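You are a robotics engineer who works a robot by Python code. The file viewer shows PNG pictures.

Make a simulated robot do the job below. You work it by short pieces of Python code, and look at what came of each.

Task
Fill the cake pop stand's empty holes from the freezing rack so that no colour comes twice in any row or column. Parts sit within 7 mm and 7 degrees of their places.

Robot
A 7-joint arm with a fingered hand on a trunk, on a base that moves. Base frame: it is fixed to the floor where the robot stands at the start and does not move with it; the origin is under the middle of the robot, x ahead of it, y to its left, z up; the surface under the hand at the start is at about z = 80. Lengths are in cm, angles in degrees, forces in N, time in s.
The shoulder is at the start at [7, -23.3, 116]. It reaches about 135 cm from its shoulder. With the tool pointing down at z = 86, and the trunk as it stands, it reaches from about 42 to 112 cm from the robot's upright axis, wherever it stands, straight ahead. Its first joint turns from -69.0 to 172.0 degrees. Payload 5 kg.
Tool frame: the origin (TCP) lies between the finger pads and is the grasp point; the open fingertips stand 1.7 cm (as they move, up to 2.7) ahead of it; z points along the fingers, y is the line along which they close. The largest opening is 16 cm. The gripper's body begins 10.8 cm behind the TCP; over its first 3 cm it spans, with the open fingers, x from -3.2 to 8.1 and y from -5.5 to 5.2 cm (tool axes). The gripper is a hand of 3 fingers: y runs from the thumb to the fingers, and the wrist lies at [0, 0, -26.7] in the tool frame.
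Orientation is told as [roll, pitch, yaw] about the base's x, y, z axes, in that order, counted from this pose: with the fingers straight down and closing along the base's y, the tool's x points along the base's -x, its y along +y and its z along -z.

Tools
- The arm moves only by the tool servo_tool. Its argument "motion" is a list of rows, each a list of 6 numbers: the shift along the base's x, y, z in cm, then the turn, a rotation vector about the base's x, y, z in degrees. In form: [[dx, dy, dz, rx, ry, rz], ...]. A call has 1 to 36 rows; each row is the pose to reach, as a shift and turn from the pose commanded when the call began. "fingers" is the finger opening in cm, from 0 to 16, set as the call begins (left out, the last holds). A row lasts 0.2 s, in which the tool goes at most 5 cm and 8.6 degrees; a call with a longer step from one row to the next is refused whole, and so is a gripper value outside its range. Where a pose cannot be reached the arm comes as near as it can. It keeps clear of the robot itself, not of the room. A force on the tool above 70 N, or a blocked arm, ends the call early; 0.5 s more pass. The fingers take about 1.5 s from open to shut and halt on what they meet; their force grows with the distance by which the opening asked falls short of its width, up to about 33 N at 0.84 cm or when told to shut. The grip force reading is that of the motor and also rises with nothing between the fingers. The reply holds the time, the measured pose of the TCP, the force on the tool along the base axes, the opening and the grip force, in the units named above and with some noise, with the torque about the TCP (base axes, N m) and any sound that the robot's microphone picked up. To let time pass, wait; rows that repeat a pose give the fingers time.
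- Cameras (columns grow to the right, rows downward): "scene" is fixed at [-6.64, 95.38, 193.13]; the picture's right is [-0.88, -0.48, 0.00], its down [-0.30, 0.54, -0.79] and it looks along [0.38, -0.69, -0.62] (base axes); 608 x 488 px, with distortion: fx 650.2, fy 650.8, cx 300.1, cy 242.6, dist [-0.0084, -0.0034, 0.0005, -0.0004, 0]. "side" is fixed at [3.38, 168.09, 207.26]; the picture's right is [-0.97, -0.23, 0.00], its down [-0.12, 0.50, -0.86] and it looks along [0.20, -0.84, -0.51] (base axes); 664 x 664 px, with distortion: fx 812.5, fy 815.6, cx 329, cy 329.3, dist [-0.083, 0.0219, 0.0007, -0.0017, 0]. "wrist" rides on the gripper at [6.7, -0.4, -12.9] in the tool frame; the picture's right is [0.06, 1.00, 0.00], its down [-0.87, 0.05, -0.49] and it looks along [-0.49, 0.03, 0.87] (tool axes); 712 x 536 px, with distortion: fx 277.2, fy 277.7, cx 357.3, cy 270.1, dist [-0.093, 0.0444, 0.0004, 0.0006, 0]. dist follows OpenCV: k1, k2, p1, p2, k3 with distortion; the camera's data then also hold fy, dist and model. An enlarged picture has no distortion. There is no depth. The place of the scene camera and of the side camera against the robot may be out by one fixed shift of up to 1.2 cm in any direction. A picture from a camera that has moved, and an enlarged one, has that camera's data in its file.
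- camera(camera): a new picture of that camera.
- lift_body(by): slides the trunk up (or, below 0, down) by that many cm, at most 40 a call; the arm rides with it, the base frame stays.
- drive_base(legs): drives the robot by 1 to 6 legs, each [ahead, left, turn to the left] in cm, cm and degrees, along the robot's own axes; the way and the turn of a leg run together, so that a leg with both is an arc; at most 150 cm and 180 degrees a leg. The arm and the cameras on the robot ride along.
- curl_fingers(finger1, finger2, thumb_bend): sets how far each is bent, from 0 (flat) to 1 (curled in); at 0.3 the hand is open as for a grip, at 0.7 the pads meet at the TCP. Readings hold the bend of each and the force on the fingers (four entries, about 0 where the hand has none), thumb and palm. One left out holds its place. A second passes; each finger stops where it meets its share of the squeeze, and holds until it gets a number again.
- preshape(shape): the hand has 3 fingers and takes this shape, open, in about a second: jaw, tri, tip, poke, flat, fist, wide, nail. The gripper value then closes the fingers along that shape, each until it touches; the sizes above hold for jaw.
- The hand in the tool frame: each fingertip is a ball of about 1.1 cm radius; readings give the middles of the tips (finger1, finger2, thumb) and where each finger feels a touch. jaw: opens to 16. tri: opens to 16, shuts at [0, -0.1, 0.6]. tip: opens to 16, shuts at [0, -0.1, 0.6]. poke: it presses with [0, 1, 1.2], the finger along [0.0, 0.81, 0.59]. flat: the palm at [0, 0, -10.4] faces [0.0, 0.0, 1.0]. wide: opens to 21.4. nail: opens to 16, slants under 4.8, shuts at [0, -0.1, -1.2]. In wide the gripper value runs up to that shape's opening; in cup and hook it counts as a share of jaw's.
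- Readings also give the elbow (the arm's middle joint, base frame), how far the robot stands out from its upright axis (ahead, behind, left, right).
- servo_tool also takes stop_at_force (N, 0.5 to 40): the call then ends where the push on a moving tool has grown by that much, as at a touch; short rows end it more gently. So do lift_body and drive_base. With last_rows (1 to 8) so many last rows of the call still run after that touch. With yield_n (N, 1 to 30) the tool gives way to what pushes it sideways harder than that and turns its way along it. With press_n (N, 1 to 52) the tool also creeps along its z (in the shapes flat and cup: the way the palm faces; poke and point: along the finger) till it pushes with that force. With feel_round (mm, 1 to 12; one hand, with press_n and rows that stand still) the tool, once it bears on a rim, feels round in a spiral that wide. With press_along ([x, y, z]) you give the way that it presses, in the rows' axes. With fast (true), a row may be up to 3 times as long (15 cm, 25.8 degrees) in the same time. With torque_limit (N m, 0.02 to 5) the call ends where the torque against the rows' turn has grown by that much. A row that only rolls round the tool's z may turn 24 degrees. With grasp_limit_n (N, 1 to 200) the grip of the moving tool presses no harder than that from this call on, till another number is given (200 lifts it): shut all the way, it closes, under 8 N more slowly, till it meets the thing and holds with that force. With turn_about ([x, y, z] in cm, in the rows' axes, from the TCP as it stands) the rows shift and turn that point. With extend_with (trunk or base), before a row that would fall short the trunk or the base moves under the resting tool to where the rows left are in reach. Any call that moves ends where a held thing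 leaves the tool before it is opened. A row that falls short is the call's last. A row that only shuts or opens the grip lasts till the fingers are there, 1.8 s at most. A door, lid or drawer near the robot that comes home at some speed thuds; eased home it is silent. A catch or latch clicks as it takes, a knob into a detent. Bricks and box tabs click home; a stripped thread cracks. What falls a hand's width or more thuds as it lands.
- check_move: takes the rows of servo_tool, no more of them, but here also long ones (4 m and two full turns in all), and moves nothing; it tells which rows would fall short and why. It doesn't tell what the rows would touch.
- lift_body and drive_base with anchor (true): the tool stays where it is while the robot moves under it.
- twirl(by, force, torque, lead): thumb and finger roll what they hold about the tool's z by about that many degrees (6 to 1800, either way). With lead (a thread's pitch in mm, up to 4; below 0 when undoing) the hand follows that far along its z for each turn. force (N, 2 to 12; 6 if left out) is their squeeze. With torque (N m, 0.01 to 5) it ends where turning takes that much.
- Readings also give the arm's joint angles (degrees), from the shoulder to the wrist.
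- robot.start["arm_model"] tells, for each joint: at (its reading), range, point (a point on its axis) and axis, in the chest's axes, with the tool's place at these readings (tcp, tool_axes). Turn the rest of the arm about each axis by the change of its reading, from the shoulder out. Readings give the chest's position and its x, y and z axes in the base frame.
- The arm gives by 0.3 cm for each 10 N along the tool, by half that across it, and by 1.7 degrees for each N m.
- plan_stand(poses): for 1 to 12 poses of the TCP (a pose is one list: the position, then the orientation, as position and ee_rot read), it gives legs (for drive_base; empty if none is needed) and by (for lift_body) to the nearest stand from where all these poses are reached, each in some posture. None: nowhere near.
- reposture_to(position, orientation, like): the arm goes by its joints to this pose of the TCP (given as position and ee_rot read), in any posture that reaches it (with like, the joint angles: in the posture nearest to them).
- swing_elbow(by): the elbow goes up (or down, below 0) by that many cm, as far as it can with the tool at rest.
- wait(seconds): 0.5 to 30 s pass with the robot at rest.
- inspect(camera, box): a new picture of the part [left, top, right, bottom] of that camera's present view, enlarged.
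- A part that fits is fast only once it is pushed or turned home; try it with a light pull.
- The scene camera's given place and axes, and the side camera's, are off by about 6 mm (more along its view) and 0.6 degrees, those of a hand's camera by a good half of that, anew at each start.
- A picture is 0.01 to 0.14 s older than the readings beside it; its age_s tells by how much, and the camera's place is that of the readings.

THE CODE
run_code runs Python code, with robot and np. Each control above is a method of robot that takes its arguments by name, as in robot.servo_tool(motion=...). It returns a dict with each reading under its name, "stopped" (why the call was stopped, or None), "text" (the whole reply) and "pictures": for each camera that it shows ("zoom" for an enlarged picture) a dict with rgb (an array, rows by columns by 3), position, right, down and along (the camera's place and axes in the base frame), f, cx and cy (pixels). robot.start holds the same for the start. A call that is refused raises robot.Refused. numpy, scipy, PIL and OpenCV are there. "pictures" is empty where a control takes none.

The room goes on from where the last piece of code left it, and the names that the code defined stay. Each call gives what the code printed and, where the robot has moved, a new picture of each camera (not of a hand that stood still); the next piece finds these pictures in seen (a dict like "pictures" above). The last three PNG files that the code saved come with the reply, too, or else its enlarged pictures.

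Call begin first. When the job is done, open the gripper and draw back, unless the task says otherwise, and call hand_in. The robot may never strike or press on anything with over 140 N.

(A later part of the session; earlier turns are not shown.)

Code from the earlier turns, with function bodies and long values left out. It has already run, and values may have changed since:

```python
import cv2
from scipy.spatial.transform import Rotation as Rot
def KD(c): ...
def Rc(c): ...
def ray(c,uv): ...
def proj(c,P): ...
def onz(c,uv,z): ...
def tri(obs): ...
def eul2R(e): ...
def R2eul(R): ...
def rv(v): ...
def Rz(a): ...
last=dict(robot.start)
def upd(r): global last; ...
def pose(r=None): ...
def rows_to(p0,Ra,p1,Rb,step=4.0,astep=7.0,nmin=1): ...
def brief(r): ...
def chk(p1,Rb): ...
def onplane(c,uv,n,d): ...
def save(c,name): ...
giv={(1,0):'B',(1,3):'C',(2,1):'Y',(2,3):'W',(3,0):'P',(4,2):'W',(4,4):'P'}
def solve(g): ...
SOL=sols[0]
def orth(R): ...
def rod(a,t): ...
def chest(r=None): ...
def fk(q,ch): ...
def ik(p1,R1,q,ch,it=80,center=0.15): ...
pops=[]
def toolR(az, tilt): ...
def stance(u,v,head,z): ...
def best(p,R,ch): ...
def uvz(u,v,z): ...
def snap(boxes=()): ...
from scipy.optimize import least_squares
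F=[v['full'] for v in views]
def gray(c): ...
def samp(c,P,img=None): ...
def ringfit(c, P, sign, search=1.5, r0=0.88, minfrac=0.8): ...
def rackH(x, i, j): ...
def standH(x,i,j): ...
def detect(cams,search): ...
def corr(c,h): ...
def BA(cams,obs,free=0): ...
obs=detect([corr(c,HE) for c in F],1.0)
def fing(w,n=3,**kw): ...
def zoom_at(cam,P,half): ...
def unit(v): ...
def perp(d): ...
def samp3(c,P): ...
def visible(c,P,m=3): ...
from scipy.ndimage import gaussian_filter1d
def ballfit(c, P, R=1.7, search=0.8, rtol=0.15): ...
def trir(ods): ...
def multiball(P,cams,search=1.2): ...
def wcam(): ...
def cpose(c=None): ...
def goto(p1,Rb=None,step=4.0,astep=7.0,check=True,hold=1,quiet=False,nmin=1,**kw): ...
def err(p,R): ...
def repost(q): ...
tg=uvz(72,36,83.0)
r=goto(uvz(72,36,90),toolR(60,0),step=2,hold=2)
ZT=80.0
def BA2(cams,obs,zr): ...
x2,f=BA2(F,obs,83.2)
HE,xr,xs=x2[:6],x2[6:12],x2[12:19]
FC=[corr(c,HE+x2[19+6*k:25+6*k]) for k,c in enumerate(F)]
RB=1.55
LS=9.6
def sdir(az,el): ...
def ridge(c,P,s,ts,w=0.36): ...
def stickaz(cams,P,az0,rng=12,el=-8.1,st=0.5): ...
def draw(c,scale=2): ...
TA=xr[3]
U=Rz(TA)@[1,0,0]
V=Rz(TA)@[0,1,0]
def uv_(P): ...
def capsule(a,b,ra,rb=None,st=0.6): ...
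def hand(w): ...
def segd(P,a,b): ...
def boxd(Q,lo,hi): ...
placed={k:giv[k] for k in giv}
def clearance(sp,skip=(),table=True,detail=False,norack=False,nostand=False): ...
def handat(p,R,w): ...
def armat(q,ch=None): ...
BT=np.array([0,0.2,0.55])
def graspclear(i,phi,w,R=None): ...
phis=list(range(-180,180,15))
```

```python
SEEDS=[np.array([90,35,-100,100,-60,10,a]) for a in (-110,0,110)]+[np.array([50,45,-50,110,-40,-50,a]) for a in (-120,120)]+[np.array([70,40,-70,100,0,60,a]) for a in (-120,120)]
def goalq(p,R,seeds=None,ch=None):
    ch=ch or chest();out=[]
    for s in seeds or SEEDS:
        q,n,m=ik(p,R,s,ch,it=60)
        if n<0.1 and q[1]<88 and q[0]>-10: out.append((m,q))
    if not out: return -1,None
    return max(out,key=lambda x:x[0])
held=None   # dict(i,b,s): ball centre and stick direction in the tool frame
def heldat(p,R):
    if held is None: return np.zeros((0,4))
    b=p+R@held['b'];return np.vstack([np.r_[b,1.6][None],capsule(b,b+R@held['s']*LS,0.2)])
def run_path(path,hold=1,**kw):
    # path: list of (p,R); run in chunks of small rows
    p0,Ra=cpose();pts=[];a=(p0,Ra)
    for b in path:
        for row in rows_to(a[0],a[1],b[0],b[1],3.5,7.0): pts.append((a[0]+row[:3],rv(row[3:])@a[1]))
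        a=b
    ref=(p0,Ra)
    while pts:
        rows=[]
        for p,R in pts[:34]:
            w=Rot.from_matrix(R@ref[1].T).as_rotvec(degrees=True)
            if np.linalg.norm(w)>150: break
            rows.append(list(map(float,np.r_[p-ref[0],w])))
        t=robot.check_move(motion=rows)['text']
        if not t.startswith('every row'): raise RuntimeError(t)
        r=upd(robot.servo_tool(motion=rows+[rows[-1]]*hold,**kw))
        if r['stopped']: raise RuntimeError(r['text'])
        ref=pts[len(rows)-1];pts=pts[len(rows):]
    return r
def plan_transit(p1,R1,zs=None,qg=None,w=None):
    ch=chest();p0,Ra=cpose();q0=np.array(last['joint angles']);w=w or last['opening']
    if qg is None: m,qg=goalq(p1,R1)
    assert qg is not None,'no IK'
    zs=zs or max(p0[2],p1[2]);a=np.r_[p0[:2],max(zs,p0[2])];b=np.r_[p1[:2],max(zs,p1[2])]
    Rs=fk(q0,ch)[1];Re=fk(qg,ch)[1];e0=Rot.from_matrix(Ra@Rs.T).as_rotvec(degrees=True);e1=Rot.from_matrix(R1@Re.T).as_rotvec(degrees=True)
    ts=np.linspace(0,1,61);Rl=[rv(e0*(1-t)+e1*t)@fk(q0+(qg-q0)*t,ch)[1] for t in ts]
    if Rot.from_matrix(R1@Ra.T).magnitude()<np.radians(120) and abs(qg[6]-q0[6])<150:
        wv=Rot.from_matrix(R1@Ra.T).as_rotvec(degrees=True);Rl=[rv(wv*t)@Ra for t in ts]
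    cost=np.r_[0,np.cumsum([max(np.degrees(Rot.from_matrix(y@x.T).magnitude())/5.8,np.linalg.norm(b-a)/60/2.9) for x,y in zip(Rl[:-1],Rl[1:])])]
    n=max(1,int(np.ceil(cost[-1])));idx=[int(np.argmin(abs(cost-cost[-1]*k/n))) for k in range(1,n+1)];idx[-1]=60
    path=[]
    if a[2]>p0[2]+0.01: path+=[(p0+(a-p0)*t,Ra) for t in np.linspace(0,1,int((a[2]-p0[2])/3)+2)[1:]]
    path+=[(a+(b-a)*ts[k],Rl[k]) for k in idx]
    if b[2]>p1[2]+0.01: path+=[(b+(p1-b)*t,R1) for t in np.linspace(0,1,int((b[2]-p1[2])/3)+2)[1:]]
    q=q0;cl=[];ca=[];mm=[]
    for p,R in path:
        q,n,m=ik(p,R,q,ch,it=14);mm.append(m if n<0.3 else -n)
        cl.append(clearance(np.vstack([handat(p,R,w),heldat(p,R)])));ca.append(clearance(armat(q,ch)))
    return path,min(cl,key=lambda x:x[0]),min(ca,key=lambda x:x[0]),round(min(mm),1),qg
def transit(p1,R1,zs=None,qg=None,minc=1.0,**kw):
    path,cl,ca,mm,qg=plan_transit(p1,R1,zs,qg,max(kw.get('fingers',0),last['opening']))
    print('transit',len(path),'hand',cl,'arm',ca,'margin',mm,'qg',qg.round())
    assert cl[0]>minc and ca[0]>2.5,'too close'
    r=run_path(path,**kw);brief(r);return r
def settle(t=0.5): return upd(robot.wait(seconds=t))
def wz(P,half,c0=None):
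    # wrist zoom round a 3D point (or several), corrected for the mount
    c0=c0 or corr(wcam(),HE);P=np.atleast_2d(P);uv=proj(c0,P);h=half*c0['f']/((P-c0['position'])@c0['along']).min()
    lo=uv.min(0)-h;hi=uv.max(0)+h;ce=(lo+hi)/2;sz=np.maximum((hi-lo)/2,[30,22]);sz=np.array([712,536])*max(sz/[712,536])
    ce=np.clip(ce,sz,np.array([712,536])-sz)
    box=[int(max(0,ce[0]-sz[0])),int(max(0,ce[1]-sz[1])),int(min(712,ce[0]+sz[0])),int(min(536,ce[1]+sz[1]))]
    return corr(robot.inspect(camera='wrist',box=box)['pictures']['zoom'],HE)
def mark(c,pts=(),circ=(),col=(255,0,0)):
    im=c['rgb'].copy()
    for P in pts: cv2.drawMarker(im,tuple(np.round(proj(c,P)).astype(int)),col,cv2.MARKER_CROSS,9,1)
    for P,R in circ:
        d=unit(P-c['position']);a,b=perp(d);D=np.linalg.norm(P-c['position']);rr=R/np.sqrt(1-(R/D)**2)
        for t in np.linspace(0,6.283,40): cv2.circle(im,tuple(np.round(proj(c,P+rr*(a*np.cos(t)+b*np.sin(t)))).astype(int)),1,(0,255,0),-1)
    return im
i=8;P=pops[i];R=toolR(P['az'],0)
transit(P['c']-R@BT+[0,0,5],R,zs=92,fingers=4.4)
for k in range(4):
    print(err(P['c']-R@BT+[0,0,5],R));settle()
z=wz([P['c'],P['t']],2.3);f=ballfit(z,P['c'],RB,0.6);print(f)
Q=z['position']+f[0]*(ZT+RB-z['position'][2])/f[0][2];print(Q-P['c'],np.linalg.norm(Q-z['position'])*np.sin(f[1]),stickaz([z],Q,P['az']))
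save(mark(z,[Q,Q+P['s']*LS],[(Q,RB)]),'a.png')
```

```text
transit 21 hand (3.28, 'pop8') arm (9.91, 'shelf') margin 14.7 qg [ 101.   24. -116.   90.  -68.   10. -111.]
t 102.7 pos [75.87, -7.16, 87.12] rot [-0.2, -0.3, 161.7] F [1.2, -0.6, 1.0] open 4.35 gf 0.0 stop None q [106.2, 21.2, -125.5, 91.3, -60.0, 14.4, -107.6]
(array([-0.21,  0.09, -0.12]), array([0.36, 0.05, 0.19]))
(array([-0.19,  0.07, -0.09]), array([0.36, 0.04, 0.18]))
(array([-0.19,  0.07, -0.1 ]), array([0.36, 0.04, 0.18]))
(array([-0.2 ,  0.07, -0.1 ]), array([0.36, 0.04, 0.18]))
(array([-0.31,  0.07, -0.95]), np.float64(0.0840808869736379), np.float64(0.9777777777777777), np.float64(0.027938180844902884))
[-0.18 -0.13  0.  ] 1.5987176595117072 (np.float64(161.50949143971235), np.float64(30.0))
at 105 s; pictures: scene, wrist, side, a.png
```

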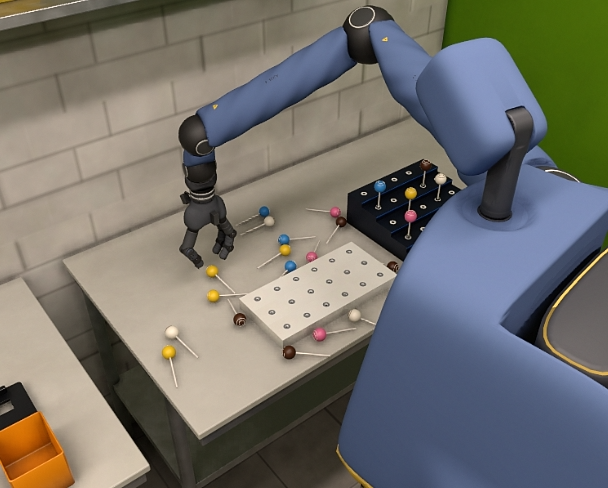

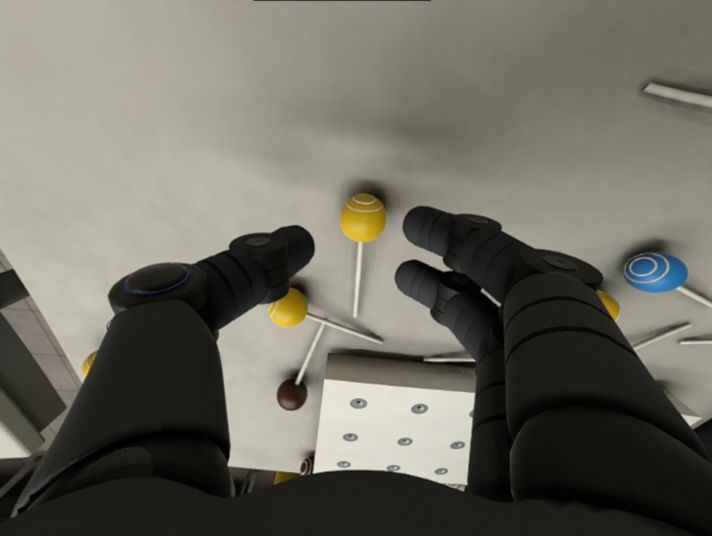

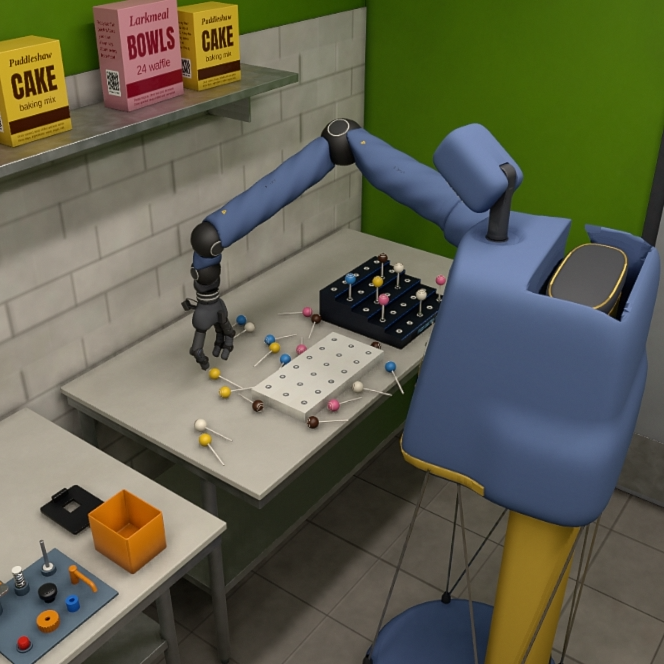

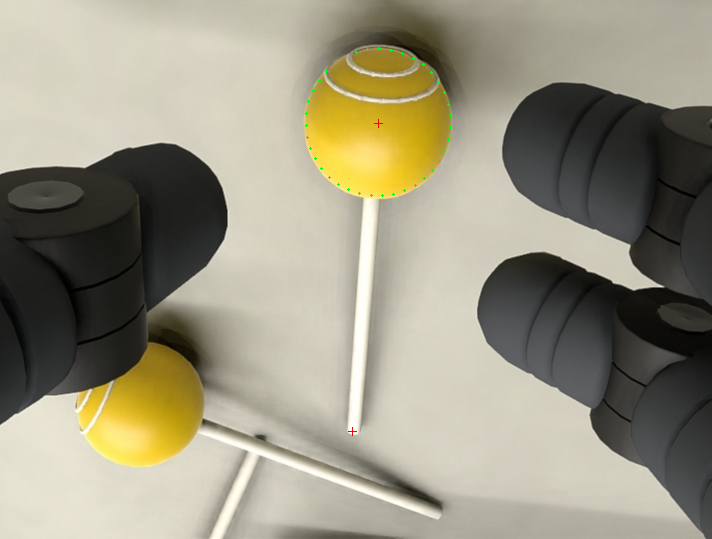

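```python
RB=1.6
for p in pops: p['c'][2]=ZT+RB
def look_ball(Pc,search=0.6,zc_=None):
    z=wz(Pc,2.6);f=ballfit(z,Pc,RB,search,rtol=0.06)
    zz=Pc[2] if zc_ is None else zc_
    Q=z['position']+f[0]*(zz-z['position'][2])/f[0][2]
    Qr=z['position']+f[0]*RB/np.sin(f[1])
    return Q,Qr,f,z
def nudge(d,w=(0,0,0),step=0.5,hold=1,nmin=1,**kw):
    d=np.array(d,float);w=np.array(w,float);n=int(max(nmin,np.ceil(np.linalg.norm(d)/step),np.ceil(np.linalg.norm(w)/5)))
    rows=[list(map(float,np.r_[d,w]*(k+1)/n)) for k in range(n)]
    return upd(robot.servo_tool(motion=rows+[rows[-1]]*hold,**kw))
def intool(P,c=None):
    p,R=cpose(c);return R.T@(P-p)
P['c']=Q.copy();P['c'][2]=ZT+RB
goto(P['c']-R@BT+[0,0,1.3],R,step=1.5,hold=2)
Q,Qr,f,z=look_ball(P['c']);print(Q,Qr,f[2:],intool(Q));save(mark(z,[Q],[(Q,RB)]),'a.png')
p,Rn=cpose();d=Q-Rn@BT-p;print(d)
nudge([d[0],d[1],0]);r=nudge([0,0,d[2]],step=0.25,stop_at_force=3);brief(r)
Q,Qr,f,z=look_ball(Q);print(Q,Qr,f[2:],intool(Q))
r=fing(0,5,grasp_limit_n=8);print(r['text'])
Q,Qr,f,z=look_ball(Q);print(Q,Qr,f[2:],intool(Q),intool(Qr));save(mark(z,[Q],[(Q,RB)]),'b.png')
r=nudge([0,0,6],step=0.8);print(r['text'])
```

```text
t 105.8 pos [76.03, -7.38, 83.46] rot [0.1, 0.0, 161.2] F [-0.4, 0.2, -0.5] open 4.35 gf 0.1 stop None q [103.6, 20.7, -126.2, 90.0, -58.9, 12.4, -107.6]
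[75.83 -7.64 81.6 ] [75.87 -7.65 81.7 ] (np.float64(1.0), np.float64(0.022530236090181344)) [-0.11  0.24  1.91]
[-0.12 -0.01 -1.36]
t 108.1 pos [75.87, -7.27, 82.13] rot [0.1, 0.0, 161.2] F [0.0, -1.2, -0.5] open 4.35 gf 0.1 stop None q [102.7, 20.5, -126.4, 89.6, -58.3, 11.7, -107.7]
[75.85 -7.54 81.6 ] [75.86 -7.54 81.63] (np.float64(1.0), np.float64(0.023327313340072268)) [0.04 0.19 0.6 ]
t: 109.8
position: [75.87, -7.26, 82.13]
ee_rot: [0.1, 0.0, 161.2]
ft_force: [0.2, -0.5, -0.3]
mean force: [-0.02, -0.12, 0.25]
wrist_torque: [0.01, -0.05, 0.0]
opening: 2.28
finger_force: 7.4
shape: jaw
bend: [0.64, 0.64, 0.64]
finger forces: [3.7, 3.2, 0.1, 0.0, 7.2, 0.1]
fingertips: [[1.51, 2.31, 0.61], [-1.47, 2.17, 0.65], [0.03, -2.27, 0.48]]
touch: [[1.04, 1.65, 0.59], [-0.96, 1.48, 0.57], [0.03, -1.27, 0.53]]
joint angles: [102.7, 20.5, -126.4, 89.6, -58.3, 11.7, -107.7]
elbow: [45.75, -29.52, 139.44]
joints allow a turn about the tool's z of: [290.0, -70.0]
trunk travel left (down, up): [-69.1, 24.9]
robot x, y, heading: [-1.61, 24.62, -15.0]
stands out: [92.1, 28.0, 28.0, 50.4]
chest position: [-0.96, 24.18, 129.89]
chest axes: [[0.9654, -0.2606, -0.0054], [0.2607, 0.9654, 0.0029], [0.0044, -0.0042, 1.0]]
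[75.76 -7.66 81.6 ] [75.83 -7.68 81.77] (np.float64(0.8666666666666667), np.float64(0.016970110597759498)) [-0.    0.34  0.59] [0.08 0.33 0.43]
t: 111.7
position: [75.95, -7.38, 88.05]
ee_rot: [0.1, 0.1, 161.2]
ft_force: [0.2, 0.0, -0.6]
wrist_torque: [0.0, -0.03, 0.02]
opening: 2.28
finger_force: 8.0
shape: jaw
bend: [0.64, 0.64, 0.64]
finger forces: [3.7, 3.3, 0.0, 0.0, 7.2, 0.1]
fingertips: [[1.51, 2.31, 0.61], [-1.47, 2.17, 0.65], [0.03, -2.27, 0.48]]
touch: [[0.97, 1.64, 0.58], [-1.02, 1.53, 0.6], [-0.04, -1.3, 0.54]]
joint angles: [106.6, 21.5, -124.7, 91.5, -61.3, 14.3, -107.3]
elbow: [44.43, -30.56, 143.15]
joints allow a turn about the tool's z of: [280.0, -70.0]
trunk travel left (down, up): [-69.1, 24.9]
robot x, y, heading: [-1.61, 24.62, -15.0]
stands out: [92.2, 28.0, 28.0, 51.2]
chest position: [-0.99, 24.18, 129.89]
chest axes: [[0.9654, -0.2606, -0.0051], [0.2607, 0.9654, 0.0029], [0.0042, -0.0042, 1.0]]
at 112 s; pictures: scene, wrist, side, a.png, b.png
```

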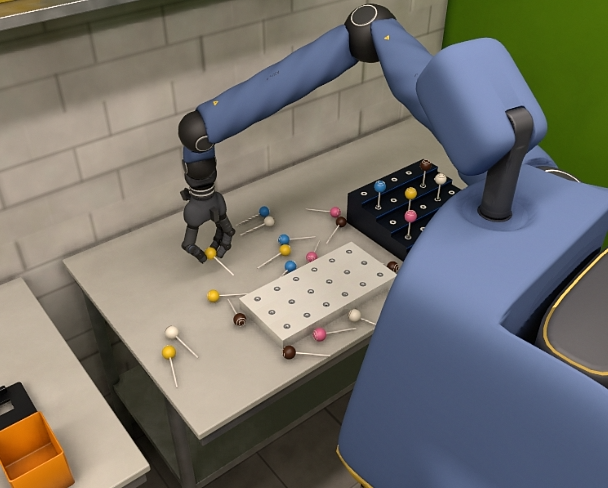

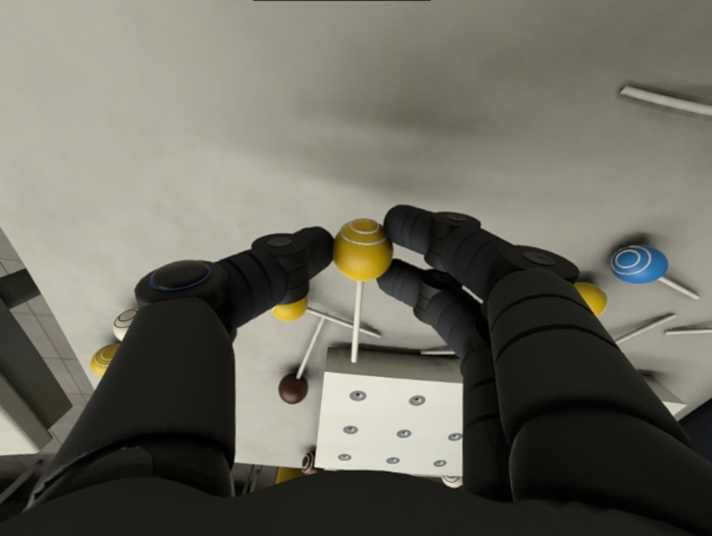

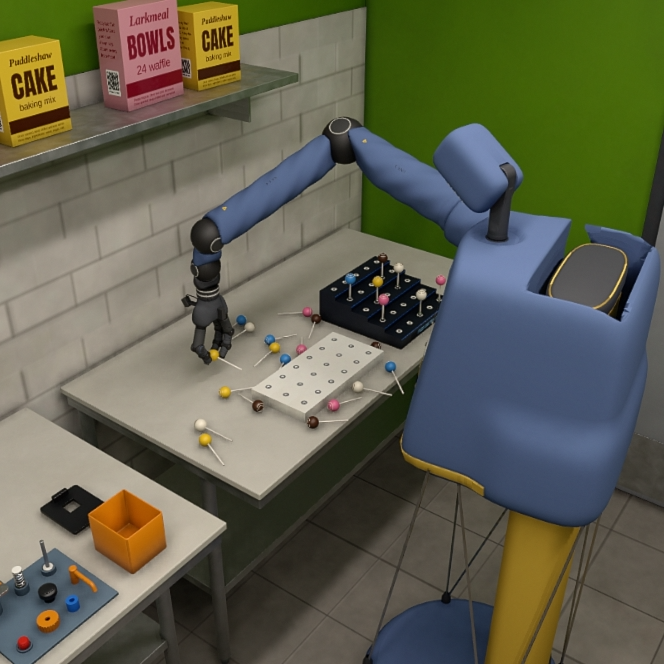

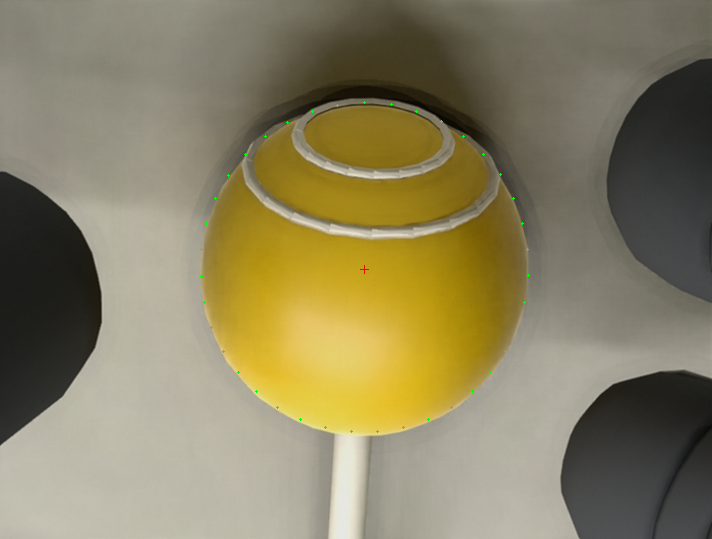

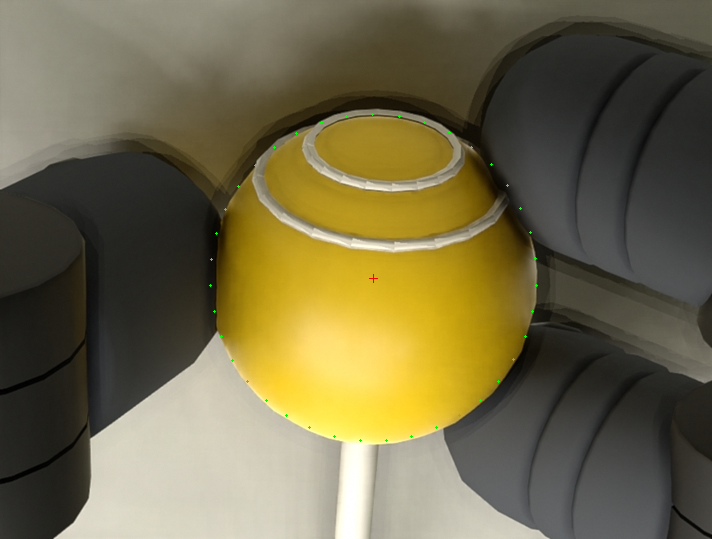

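```python
def stickfit(c,B,s0,rng=10,L=None,t0=2.6):
    # finds the stick's image line and its end; returns the ray to the end-face centre, contrast
    L=L or LS;o=np.array(c['position']);d=unit(B-o)
    ts=np.arange(t0,L-0.8,0.1);angs=np.arange(-rng,rng+.01,0.25)
    sc=[np.clip(ridge(c,B,rv(d*a)@s0,ts,w=0.3),-10,30).mean() for a in angs];sc=gaussian_filter1d(np.array(sc),2)
    s=rv(d*angs[sc.argmax()])@s0;n=unit(np.cross(s,d));ws=np.arange(-0.45,0.451,0.005)
    I=samp(c,B+ts[:,None,None]*s+ws[None,:,None]*n);G=gaussian_filter1d(np.nan_to_num(I),4,axis=1,order=1)
    wd=80;S_=np.clip(G[:,:-wd],0,None)**.5*np.clip(-G[:,wd:],0,None)**.5
    S_=gaussian_filter1d(S_,2,axis=1);mid=ws[S_.argmax(1)+wd//2];wt=S_.max(1);k=wt>0.3*np.median(wt)
    for _ in range(4):
        co=np.polyfit(ts[k],mid[k],1);e=mid-np.polyval(co,ts);k=(abs(e)<max(0.012,2.5*np.median(abs(e[k]))*1.48))&(wt>0.3*np.median(wt))
    te=np.arange(L-2.2,L+2.2,0.01);ctr=B+te[:,None]*s+np.polyval(co,te)[:,None]*n
    I=samp3(c,ctr[:,None]+np.array([-.05,0,.05])[None,:,None]*n).mean(1);I=np.nan_to_num(I)
    ref=np.median(I[:60],0);dv=np.linalg.norm(gaussian_filter1d(I,2,axis=0)-ref,axis=1)
    g=np.linalg.norm(gaussian_filter1d(I,4,axis=0,order=1),axis=1)
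    thr=max(12,4*np.median(dv[:60]));k0=np.argmax((dv>thr)&(te>L-1.6))
    ke=k0-5+np.argmax(g[k0-5:k0+18]);E=ctr[ke];de=unit(E-o);cb=abs(de@s)
    up=unit(s-de*(s@de));T=E-up*0.2*cb
    return unit(T-o),dict(inl=k.mean(),off=np.polyval(co,0),con=g[ke]*10,score=sc.max(),E=E)
def tip_on_ray(o,d,B,L,s0):
    b=(B-o)@d;disc=b*b-((B-o)@(B-o)-L*L);disc=max(disc,0)
    c_=[o+d*(b+sg*np.sqrt(disc)) for sg in(1,-1)];return max(c_,key=lambda T:(T-B)@s0)
# length from the lying pop in the earlier hover picture is gone; use pops in view now
for j in (9,):
    Pj=pops[j];zz=wz([Pj['c'],Pj['t']],2)
p,Rn=cpose();B0=p+Rn@[0,0.33,0.55];s0=Rn@[-0.989,0,0.147]
goto(p+[3,-1,2],Rn,hold=2);p,Rn=cpose();B0=p+Rn@[0,0.33,0.55]
Q,Qr,f,z=look_ball(B0);print(intool(Q),intool(Qr),f[2:])
zt=wz([B0+s0*2,B0+s0*LS],1.2);d,info=stickfit(zt,Q,s0);print(info)
for L in (9.4,9.5,9.6):
    T=tip_on_ray(zt['position'],d,Q,L,s0);print(L,intool(T),Rn.T@unit(T-Q))
save(mark(zt,[T,info['E']]),'a.png')
for j in (9,5,4,7,10):
    Pj=pops[j]
    for c in (FC[2],FC[3],FC[4],FC[1]):
        if visible(c,Pj['t'],10) and visible(c,Pj['c'],10):
            try:
                dd,inf=stickfit(c,Pj['c'],Pj['s']);T=c['position']+dd*(80.2-c['position'][2])/dd[2];print(j,round(np.linalg.norm(T-Pj['c']),2),end=' | ')
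            except Exception as e: pass
```

```text
t 112.5 pos [78.85, -8.42, 90.16] rot [0.1, -0.1, 161.2] F [-0.4, 1.2, -0.5] open 2.28 gf 8.4 stop None q [107.3, 20.2, -124.7, 86.8, -62.4, 17.4, -110.4]
[0.02 0.33 0.55] [0.09 0.33 0.41] (np.float64(0.7666666666666667), np.float64(0.01263468993066717))
{'inl': np.float64(0.7903225806451613), 'off': np.float64(-0.04929826027060906), 'con': np.float32(202.84506), 'score': np.float64(28.32301928394337), 'E': array([69.33, -5.56, 88.06])}
9.4 [-9.31  0.37  1.67] [-0.99  0.    0.12]
9.5 [-9.4   0.37  1.75] [-0.99  0.    0.13]
9.6 [-9.49  0.38  1.83] [-0.99  0.    0.13]
9 8.15 | 9 8.41 | 9 8.33 | 9 7.94 | 5 9.59 | 5 9.55 | 5 9.57 | 5 9.55 | 4 9.42 | 4 9.48 | 4 8.18 | 7 8.07 | 7 9.18 | 7 8.04 | 10 8.42 | 10 9.45 | 10 9.26 | 10 9.48 |
at 113 s; pictures: scene, wrist, side, a.png
```

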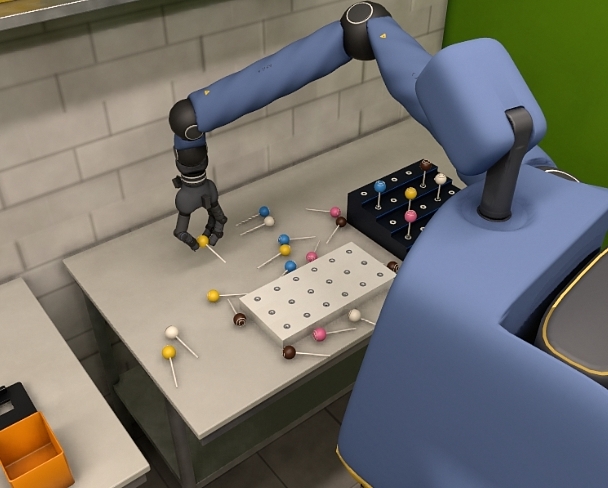

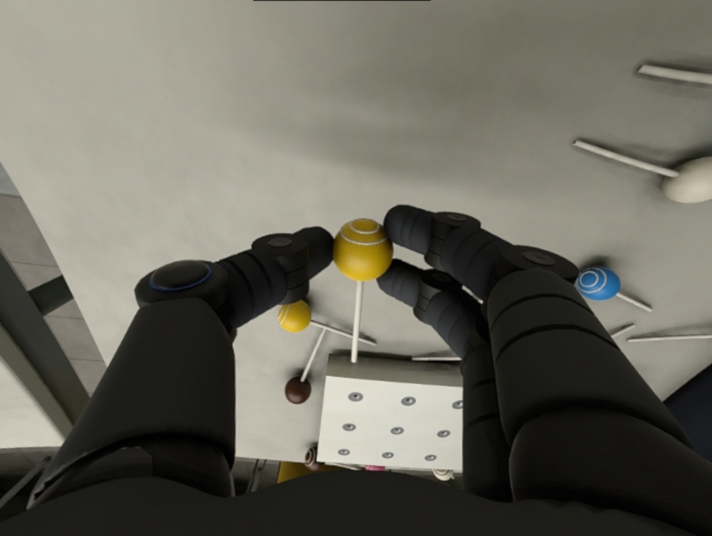

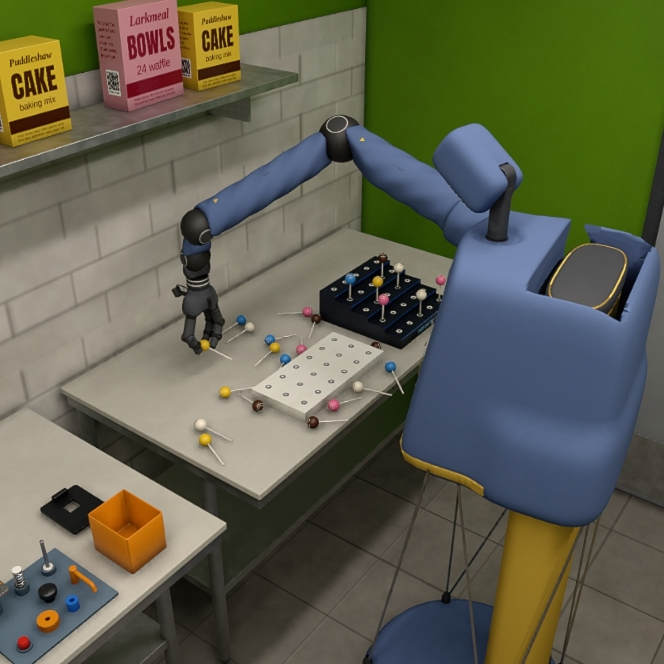

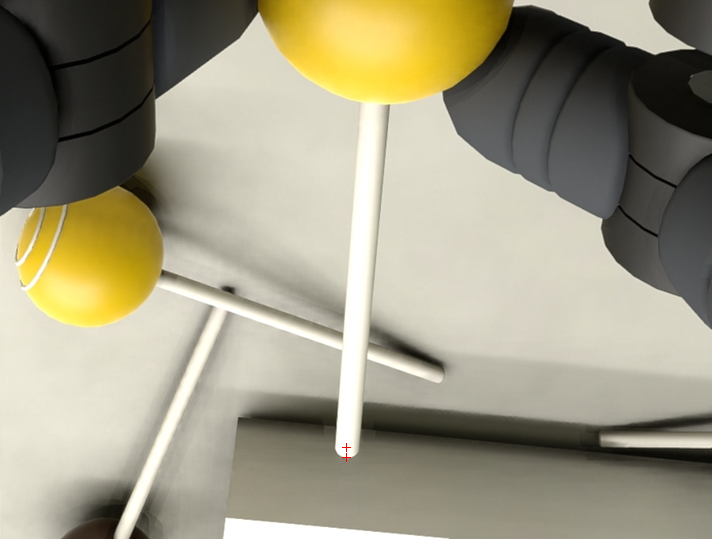

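```python
LS=9.6
held=dict(i=8,b=intool(Q),t=intool(T));held['s']=unit(held['t']-held['b']);pops[8]['state']='held'
def Rins(s,az):
    # rotation that points the stick down, with the fingers' direction at azimuth az
    e1=unit(np.array([0,0,1.])-s*s[2]);A=np.c_[s,e1,np.cross(s,e1)]
    w1=sdir(az,0);dn=np.array([0,0,-1.]);B=np.c_[dn,w1,np.cross(dn,w1)]
    return B@A.T
for hole in [(1,3),(1,4),(0,4),(1,5),(2,4)]:
    H=rackH(xr,*hole)
    for az in (40,55,70,85,100,115):
        Ri=Rins(held['s'],az);p=H+[0,0,-2.6]-Ri@held['t'];m,q=goalq(p,Ri)
        if q is None: print(hole,az,'none');continue
        print(hole,az,round(m),q.round(),clearance(handat(p,Ri,4.5)),clearance(armat(q)))
```

```text
(1, 3) 40 5 [ 13.  82. -28. 139. -30.  -6. 152.] (12.02, 'rack') (19.29, (3, 0))
(1, 3) 55 11 [ 16.  78. -25. 133. -41.  10. 143.] (12.02, 'rack') (16.79, (3, 0))
(1, 3) 70 18 [ 34.  75. -40. 126. -50.  23. 132.] (12.02, 'rack') (15.83, (1, 0))
(1, 3) 85 26 [ 59.  72. -65. 118. -56.  35. 120.] (12.02, 'rack') (14.4, (1, 0))
(1, 3) 100 23 [ 81.  66. -89. 112. -61.  45. 106.] (12.02, 'rack') (15.44, (1, 0))
(1, 3) 115 17 [  94.   58. -106.  105.  -67.   54.   90.] (12.02, 'rack') (18.33, 'shelf')
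(1, 4) 40 3 [ 22.  72. -33. 141. -39. -14. 156.] (12.02, 'rack') (21.46, (3, 0))
(1, 4) 55 10 [ 26.  70. -32. 134. -46.   3. 146.] (12.02, 'rack') (19.67, (3, 0))
(1, 4) 70 17 [ 40.  69. -45. 127. -51.  17. 136.] (12.02, 'rack') (19.01, (3, 0))
(1, 4) 85 24 [ 59.  67. -65. 120. -54.  30. 125.] (12.02, 'rack') (18.2, (1, 0))
(1, 4) 100 26 [ 78.  62. -86. 113. -58.  42. 112.] (12.02, 'rack') (19.65, (1, 0))
(1, 4) 115 21 [  91.   54. -102.  106.  -63.   51.   97.] (12.02, 'rack') (18.58, 'shelf')
(0, 4) 40 10 [ 23.  64. -27. 134. -48. -12. 154.] (12.02, 'rack') (17.32, (4, 2))
(0, 4) 55 17 [ 31.  66. -34. 127. -51.   5. 144.] (12.02, 'rack') (17.23, (4, 2))
(0, 4) 70 24 [ 47.  66. -50. 120. -53.  20. 134.] (12.02, 'rack') (17.47, (1, 0))
(0, 4) 85 30 [ 69.  64. -74. 112. -54.  34. 122.] (12.02, 'rack') (17.87, (1, 0))
(0, 4) 100 25 [ 83.  58. -91. 104. -59.  45. 108.] (12.02, 'rack') (18.61, 'shelf')
(0, 4) 115 20 [  95.   49. -107.   97.  -64.   56.   92.] (12.02, 'rack') (15.57, 'shelf')
(1, 5) 40 3 [ 33.  64. -42. 141. -44. -22. 160.] (12.02, 'rack') (17.79, (4, 2))
(1, 5) 55 9 [ 34.  64. -40. 135. -49.  -4. 150.] (12.02, 'rack') (16.83, (4, 2))
(1, 5) 70 16 [ 45.  63. -49. 128. -51.  12. 140.] (12.02, 'rack') (17.05, (4, 2))
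(1, 5) 85 24 [ 60.  62. -65. 120. -54.  25. 129.] (12.02, 'rack') (18.57, (3, 0))
(1, 5) 100 28 [ 76.  57. -83. 113. -56.  38. 117.] (12.02, 'rack') (20.45, (1, 0))
(1, 5) 115 23 [ 88.  50. -98. 106. -61.  49. 103.] (12.02, 'rack') (18.76, 'shelf')
(2, 4) 40 none
(2, 4) 55 3 [ 23.  76. -35. 141. -39.  -0. 147.] (12.04, 'rack') (21.59, (3, 0))
(2, 4) 70 10 [ 33.  73. -41. 134. -48.  15. 138.] (12.05, 'rack') (19.83, (3, 0))
(2, 4) 85 17 [ 52.  70. -59. 127. -53.  27. 127.] (12.04, 'rack') (19.91, (1, 0))
(2, 4) 100 23 [ 72.  66. -79. 121. -58.  38. 115.] (12.03, 'rack') (20.1, (1, 0))
(2, 4) 115 22 [ 86.  58. -96. 115. -62.  47. 102.] (12.02, 'rack') (22.46, 'shelf')
at 113 s; pictures: none, as the robot has not moved
```

```python
def inhand(s_prior,b_prior=(0,0.33,0.55),name=None,rng=8):
    c0=wcam();p,Rn=cpose(c0);cc=corr(c0,HE);B0=p+Rn@np.array(b_prior);s0=Rn@unit(s_prior)
    z=wz(B0,2.6,cc);f=ballfit(z,B0,RB,0.45,rtol=0.06);o=z['position']
    rng_=0.5*(RB/np.sin(f[1])+0.1)+0.5*((B0-o)@f[0]);B=o+f[0]*rng_
    zt=wz([B+s0*2,B+s0*LS],1.4,cc);d,info=stickfit(zt,B,s0,rng=rng);T=tip_on_ray(zt['position'],d,B,LS,s0)
    b=Rn.T@(B-p);t=Rn.T@(T-p);s=unit(t-b)
    print('inhand b',b,'t',t,'s',s,'dev %.1f deg'%np.degrees(np.arccos(min(1,s@unit(s_prior)))),'ball inl %.2f rng-prior %.2f'%(f[2],RB/np.sin(f[1])-(B0-o)@f[0]),'stick inl %.2f off %.2f con %.0f'%(info['inl'],info['off'],info['con']))
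    im=mark(zt,[T,info['E']],[(B,RB)])
    if name: save(im,name)
    return dict(b=b,t=t,s=s,im=im)
held=inhand([-0.989,0,0.147]);held['i']=8
for hole in [(1,3),(1,4),(0,4),(1,5)]:
    H=rackH(xr,*hole)
    for az in (70,85,100,115):
        Ri=Rins(held['s'],az);p=H+[0,0,-2.6]-Ri@held['t'];m,q=goalq(p,Ri)
        if q is None: print(hole,az,'none');continue
        print(hole,az,round(m),q.round(),clearance(handat(p,Ri,4.5)),clearance(armat(q)))
```

```text
inhand b [0.03 0.33 0.53] t [-9.48  0.38  1.83] s [-0.99  0.    0.14] dev 0.7 deg ball inl 0.79 rng-prior -0.16 stick inl 0.79 off -0.05 con 189
(1, 3) 70 31 [  3.  61. -17. 113. -45.  40. 127.] (-0.02, (3, 0)) (-1.55, (3, 0))
(1, 3) 85 39 [ 35.  67. -55. 105. -44.  54. 121.] (1.35, (1, 0)) (-0.42, (1, 0))
(1, 3) 100 28 [ 61.  62. -83.  97. -56.  66. 106.] (2.64, 'step0') (2.28, (1, 0))
(1, 3) 115 21 [  85.   50. -116.   90.  -63.   79.   87.] (4.09, 'rack') (6.78, 'step0')
(1, 4) 70 29 [  7.  56. -20. 115. -46.  34. 128.] (4.09, 'rack') (0.81, (3, 0))
(1, 4) 85 37 [ 34.  62. -52. 107. -44.  49. 124.] (4.09, 'rack') (2.51, (3, 0))
(1, 4) 100 30 [ 56.  58. -77.  99. -54.  61. 112.] (4.09, 'rack') (3.76, (1, 0))
(1, 4) 115 24 [  79.   49. -106.   91.  -60.   74.   95.] (4.09, 'rack') (6.47, 'pop4')
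(0, 4) 70 36 [ 16.  56. -27. 108. -46.  36. 128.] (4.26, 'rack') (-0.08, (3, 0))
(0, 4) 85 35 [ 40.  59. -55.  99. -49.  51. 122.] (4.36, 'rack') (1.02, (1, 0))
(0, 4) 100 29 [ 64.  54. -83.  90. -55.  66. 109.] (4.36, 'rack') (4.19, (1, 0))
(0, 4) 115 26 [  85.   42. -117.   82.  -58.   83.   92.] (4.3, 'rack') (6.55, 'pop4')
(1, 5) 70 28 [ 10.  51. -24. 116. -47.  27. 130.] (4.09, 'rack') (2.51, (3, 0))
(1, 5) 85 36 [ 33.  57. -51. 108. -45.  43. 126.] (4.09, 'rack') (2.24, (3, 0))
(1, 5) 100 32 [ 53.  54. -72. 100. -52.  56. 116.] (4.09, 'rack') (5.3, (1, 0))
(1, 5) 115 26 [ 74.  46. -98.  91. -58.  70. 102.] (4.09, 'rack') (5.69, 'pop5')
at 113 s; pictures: 192_zoom.png, 193_zoom.png
```

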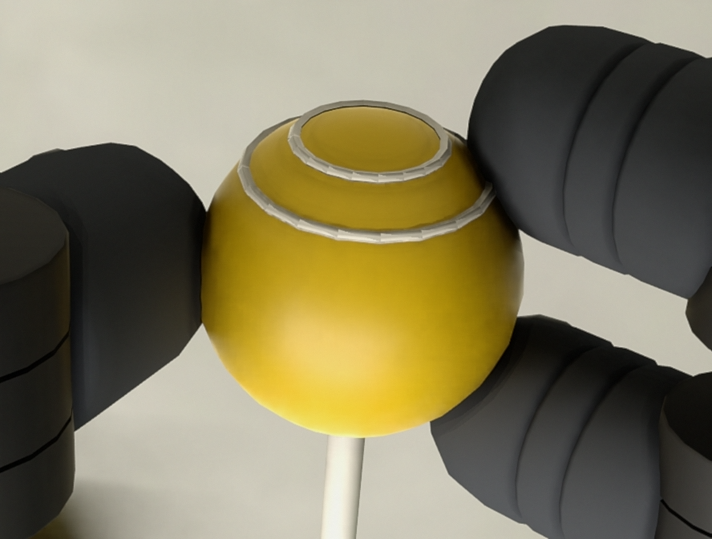

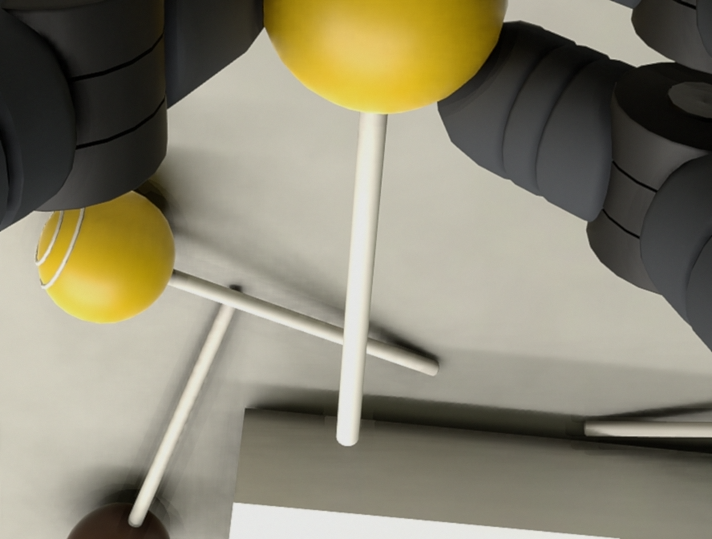

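```python
def armclear(dz=0):
    global placed
    old=placed;placed={k:'x' for k in SOL}
    a=armat(np.array(last['joint angles']));a[:,2]+=dz;c=clearance(a);placed=old;return c
hole=(1,5);H=rackH(xr,*hole);Ri=Rins(held['s'],120)
transit(H+[0,0,5]-Ri@held['t'],Ri,zs=99)
print(last['elbow'],armclear(),armclear(-7.6),last['opening'],last['finger_force'])
h2=inhand(held['s'],name='a.png')
```

```text
transit 45 hand (4.8, 'rack') arm (2.96, 'shelf') margin 14.2 qg [  82.   45. -102.   94.  -60.   75.  103.]
t 126.2 pos [53.44, -1.01, 97.96] rot [1.3, 82.4, -58.5] F [0.2, -0.3, 1.1] open 2.26 gf 8.0 stop None q [77.8, 44.5, -94.1, 93.0, -68.8, 72.6, 98.7]
[29.48, -46.15, 120.61] (13.86, 'pop5') (6.41, 'pop5') 2.26 8.0
inhand b [-0.03  0.31  0.59] t [-9.45  1.48  2.09] s [-0.98  0.12  0.16] dev 6.8 deg ball inl 0.68 rng-prior 0.00 stick inl 1.00 off -0.08 con 24
at 126 s; pictures: scene, wrist, side, a.png
```

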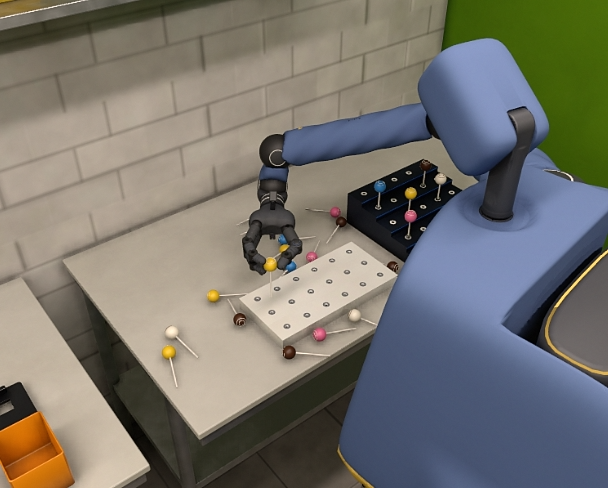

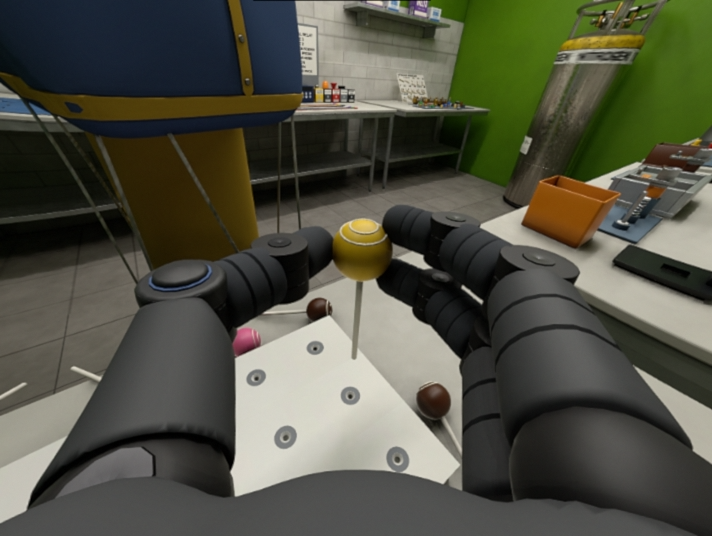

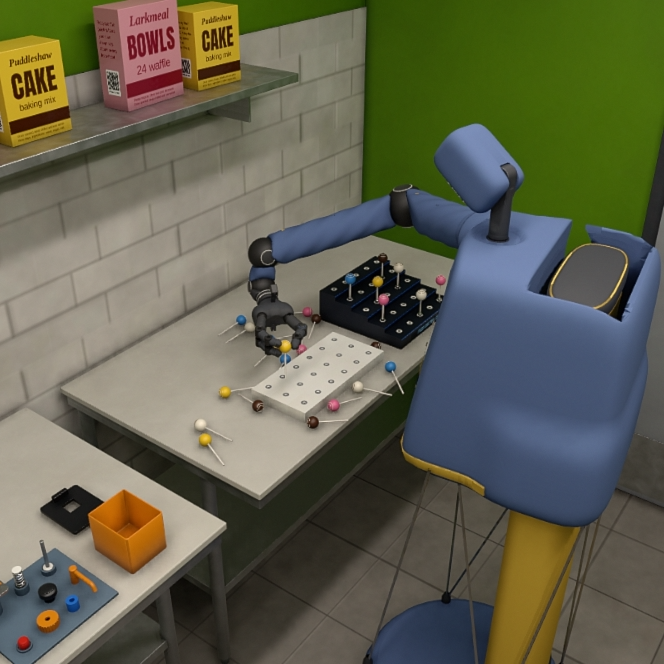

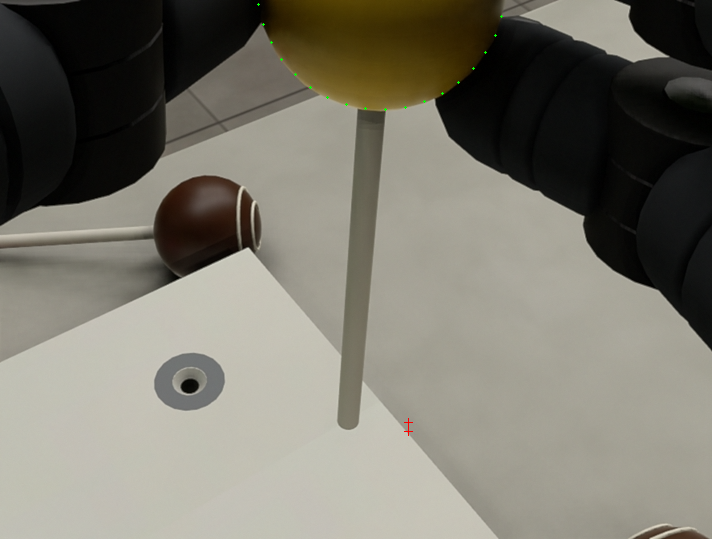

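```python
def stickfit(c,B,s0,rng=10,L=None,t0=2.6,t1=None):
    L=L or LS;o=np.array(c['position']);d=unit(B-o);n0=unit(np.cross(s0,d))
    ts=np.arange(t0,(t1 or L-0.9),0.1);W=L*np.tan(np.radians(rng))+0.5;ws=np.arange(-W,W,0.01)
    I=np.nan_to_num(samp3(c,B+ts[:,None,None]*s0+ws[None,:,None]*n0),nan=100.)
    G=np.linalg.norm(gaussian_filter1d(np.sqrt(I+8),2,axis=1,order=1),axis=2);G=np.minimum(G,np.percentile(G,97))
    wd=40;S_=np.sqrt(G[:,:-wd]*G[:,wd:]);wm=ws[wd//2:len(ws)-wd//2];bst=(-1,)
    sl=np.arange(-np.tan(np.radians(rng)),np.tan(np.radians(rng)),0.002)
    for off in np.arange(-0.14,0.141,0.02):
        idx=np.clip(np.round((off+sl[:,None]*ts[None]-wm[0])/0.01).astype(int),0,len(wm)-1)
        sc=np.sqrt(S_[np.arange(len(ts))[None],idx]).mean(1)
        if sc.max()>bst[0]: bst=(sc.max(),off,sl[sc.argmax()])
    co=[bst[2],bst[1]]
    for it in range(2):
        i0=np.round((np.polyval(co,ts)-wm[0])/0.01).astype(int);win=np.clip(i0[:,None]+np.arange(-6,7),0,len(wm)-1)
        v=S_[np.arange(len(ts))[:,None],win];mid=(v**4*wm[win]).sum(1)/((v**4).sum(1)+1e-30);wt=v.max(1);k=wt>0.4*np.median(wt)
        for _ in range(3):
            co=np.polyfit(ts[k],mid[k],1);e=mid-np.polyval(co,ts);k=(abs(e)<max(0.015,2.5*np.median(abs(e[k]))*1.48))&(wt>0.4*np.median(wt))
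    s=unit(s0+co[0]*n0);n=unit(np.cross(s,d));B1=B+co[1]*n0
    # end: side edges strong before it, weak after it, and a cross edge at it
    te=np.arange(L-2.5,L+2.5,0.01);w2=np.arange(-0.35,0.351,0.01)
    I=np.sqrt(np.nan_to_num(samp3(c,B1+te[:,None,None]*s+w2[None,:,None]*n),nan=100.)+8)
    Gw=np.linalg.norm(gaussian_filter1d(gaussian_filter1d(I,2,axis=1,order=1),2,axis=0),axis=2)
    side=np.sqrt(Gw[:,12:19].max(1)*Gw[:,52:59].max(1))
    Gt=np.linalg.norm(gaussian_filter1d(I[:,29:42].mean(1),3,axis=0,order=1),axis=1)
    cs=np.r_[0,np.cumsum(side)];K=np.arange(90,len(te)-70)
    be=(cs[K-20]-cs[K-80])/60;af=(cs[K+60]-cs[K+5])/55
    sc=np.sqrt(Gt[K])*np.clip((be-af)/(be+af),0,None)**2*np.sqrt(be);ke=K[sc.argmax()];ke=ke-6+Gt[ke-6:ke+7].argmax()
    E=B1+te[ke]*s;de=unit(E-o);cb=abs(de@s);T=E-unit(s-de*(s@de))*0.2*cb
    return unit(T-o),dict(inl=k.mean(),off=co[1],con=Gt[ke]*1000,score=bst[0],E=E,n=unit(np.cross(s,B1-o)))
h2=inhand(held['s'],name='a.png');print(h2['t']-held['t'])
def see_hole(H,sign,tipw=None,search=0.6):
    c0=wcam();cc=corr(c0,HE);z=wz([H] if tipw is None else [H,tipw],1.6,cc)
    f=ringfit(z,H,sign,search,r0=0.85,minfrac=0.55);return f,z,cpose(c0)
Ri=Rins(held['s'],120)
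goto(H+[0,0,1.5]-Ri@held['t'],Ri,step=1.5,hold=2)
p,Rn=cpose();f,z,_=see_hole(H,-1,p+Rn@held['t']);print(f,H,p+Rn@held['t'],Rn@held['s'])
save(mark(z,[f[0],p+Rn@held['t']]),'b.png')
```

```text
inhand b [-0.03  0.31  0.59] t [-9.51  0.38  2.13] s [-0.99  0.01  0.16] dev 1.5 deg ball inl 0.67 rng-prior 0.00 stick inl 1.00 off -0.00 con 620
[-0.03  0.    0.3 ]
t 127.3 pos [53.37, -0.8, 94.41] rot [-2.7, 82.2, -62.7] F [-0.5, -0.7, 0.2] open 2.26 gf 8.2 stop None q [76.7, 43.2, -96.3, 91.0, -68.8, 71.8, 96.1]
(array([53.37, -0.37, 83.2 ]), np.float64(0.8492239668682278), 0.0031247260207977147, 1.0) [53.34 -0.41 83.2 ] [53.27 -0.29 84.81] [-0. -0. -1.]
at 127 s; pictures: scene, wrist, side, a.png, b.png
```

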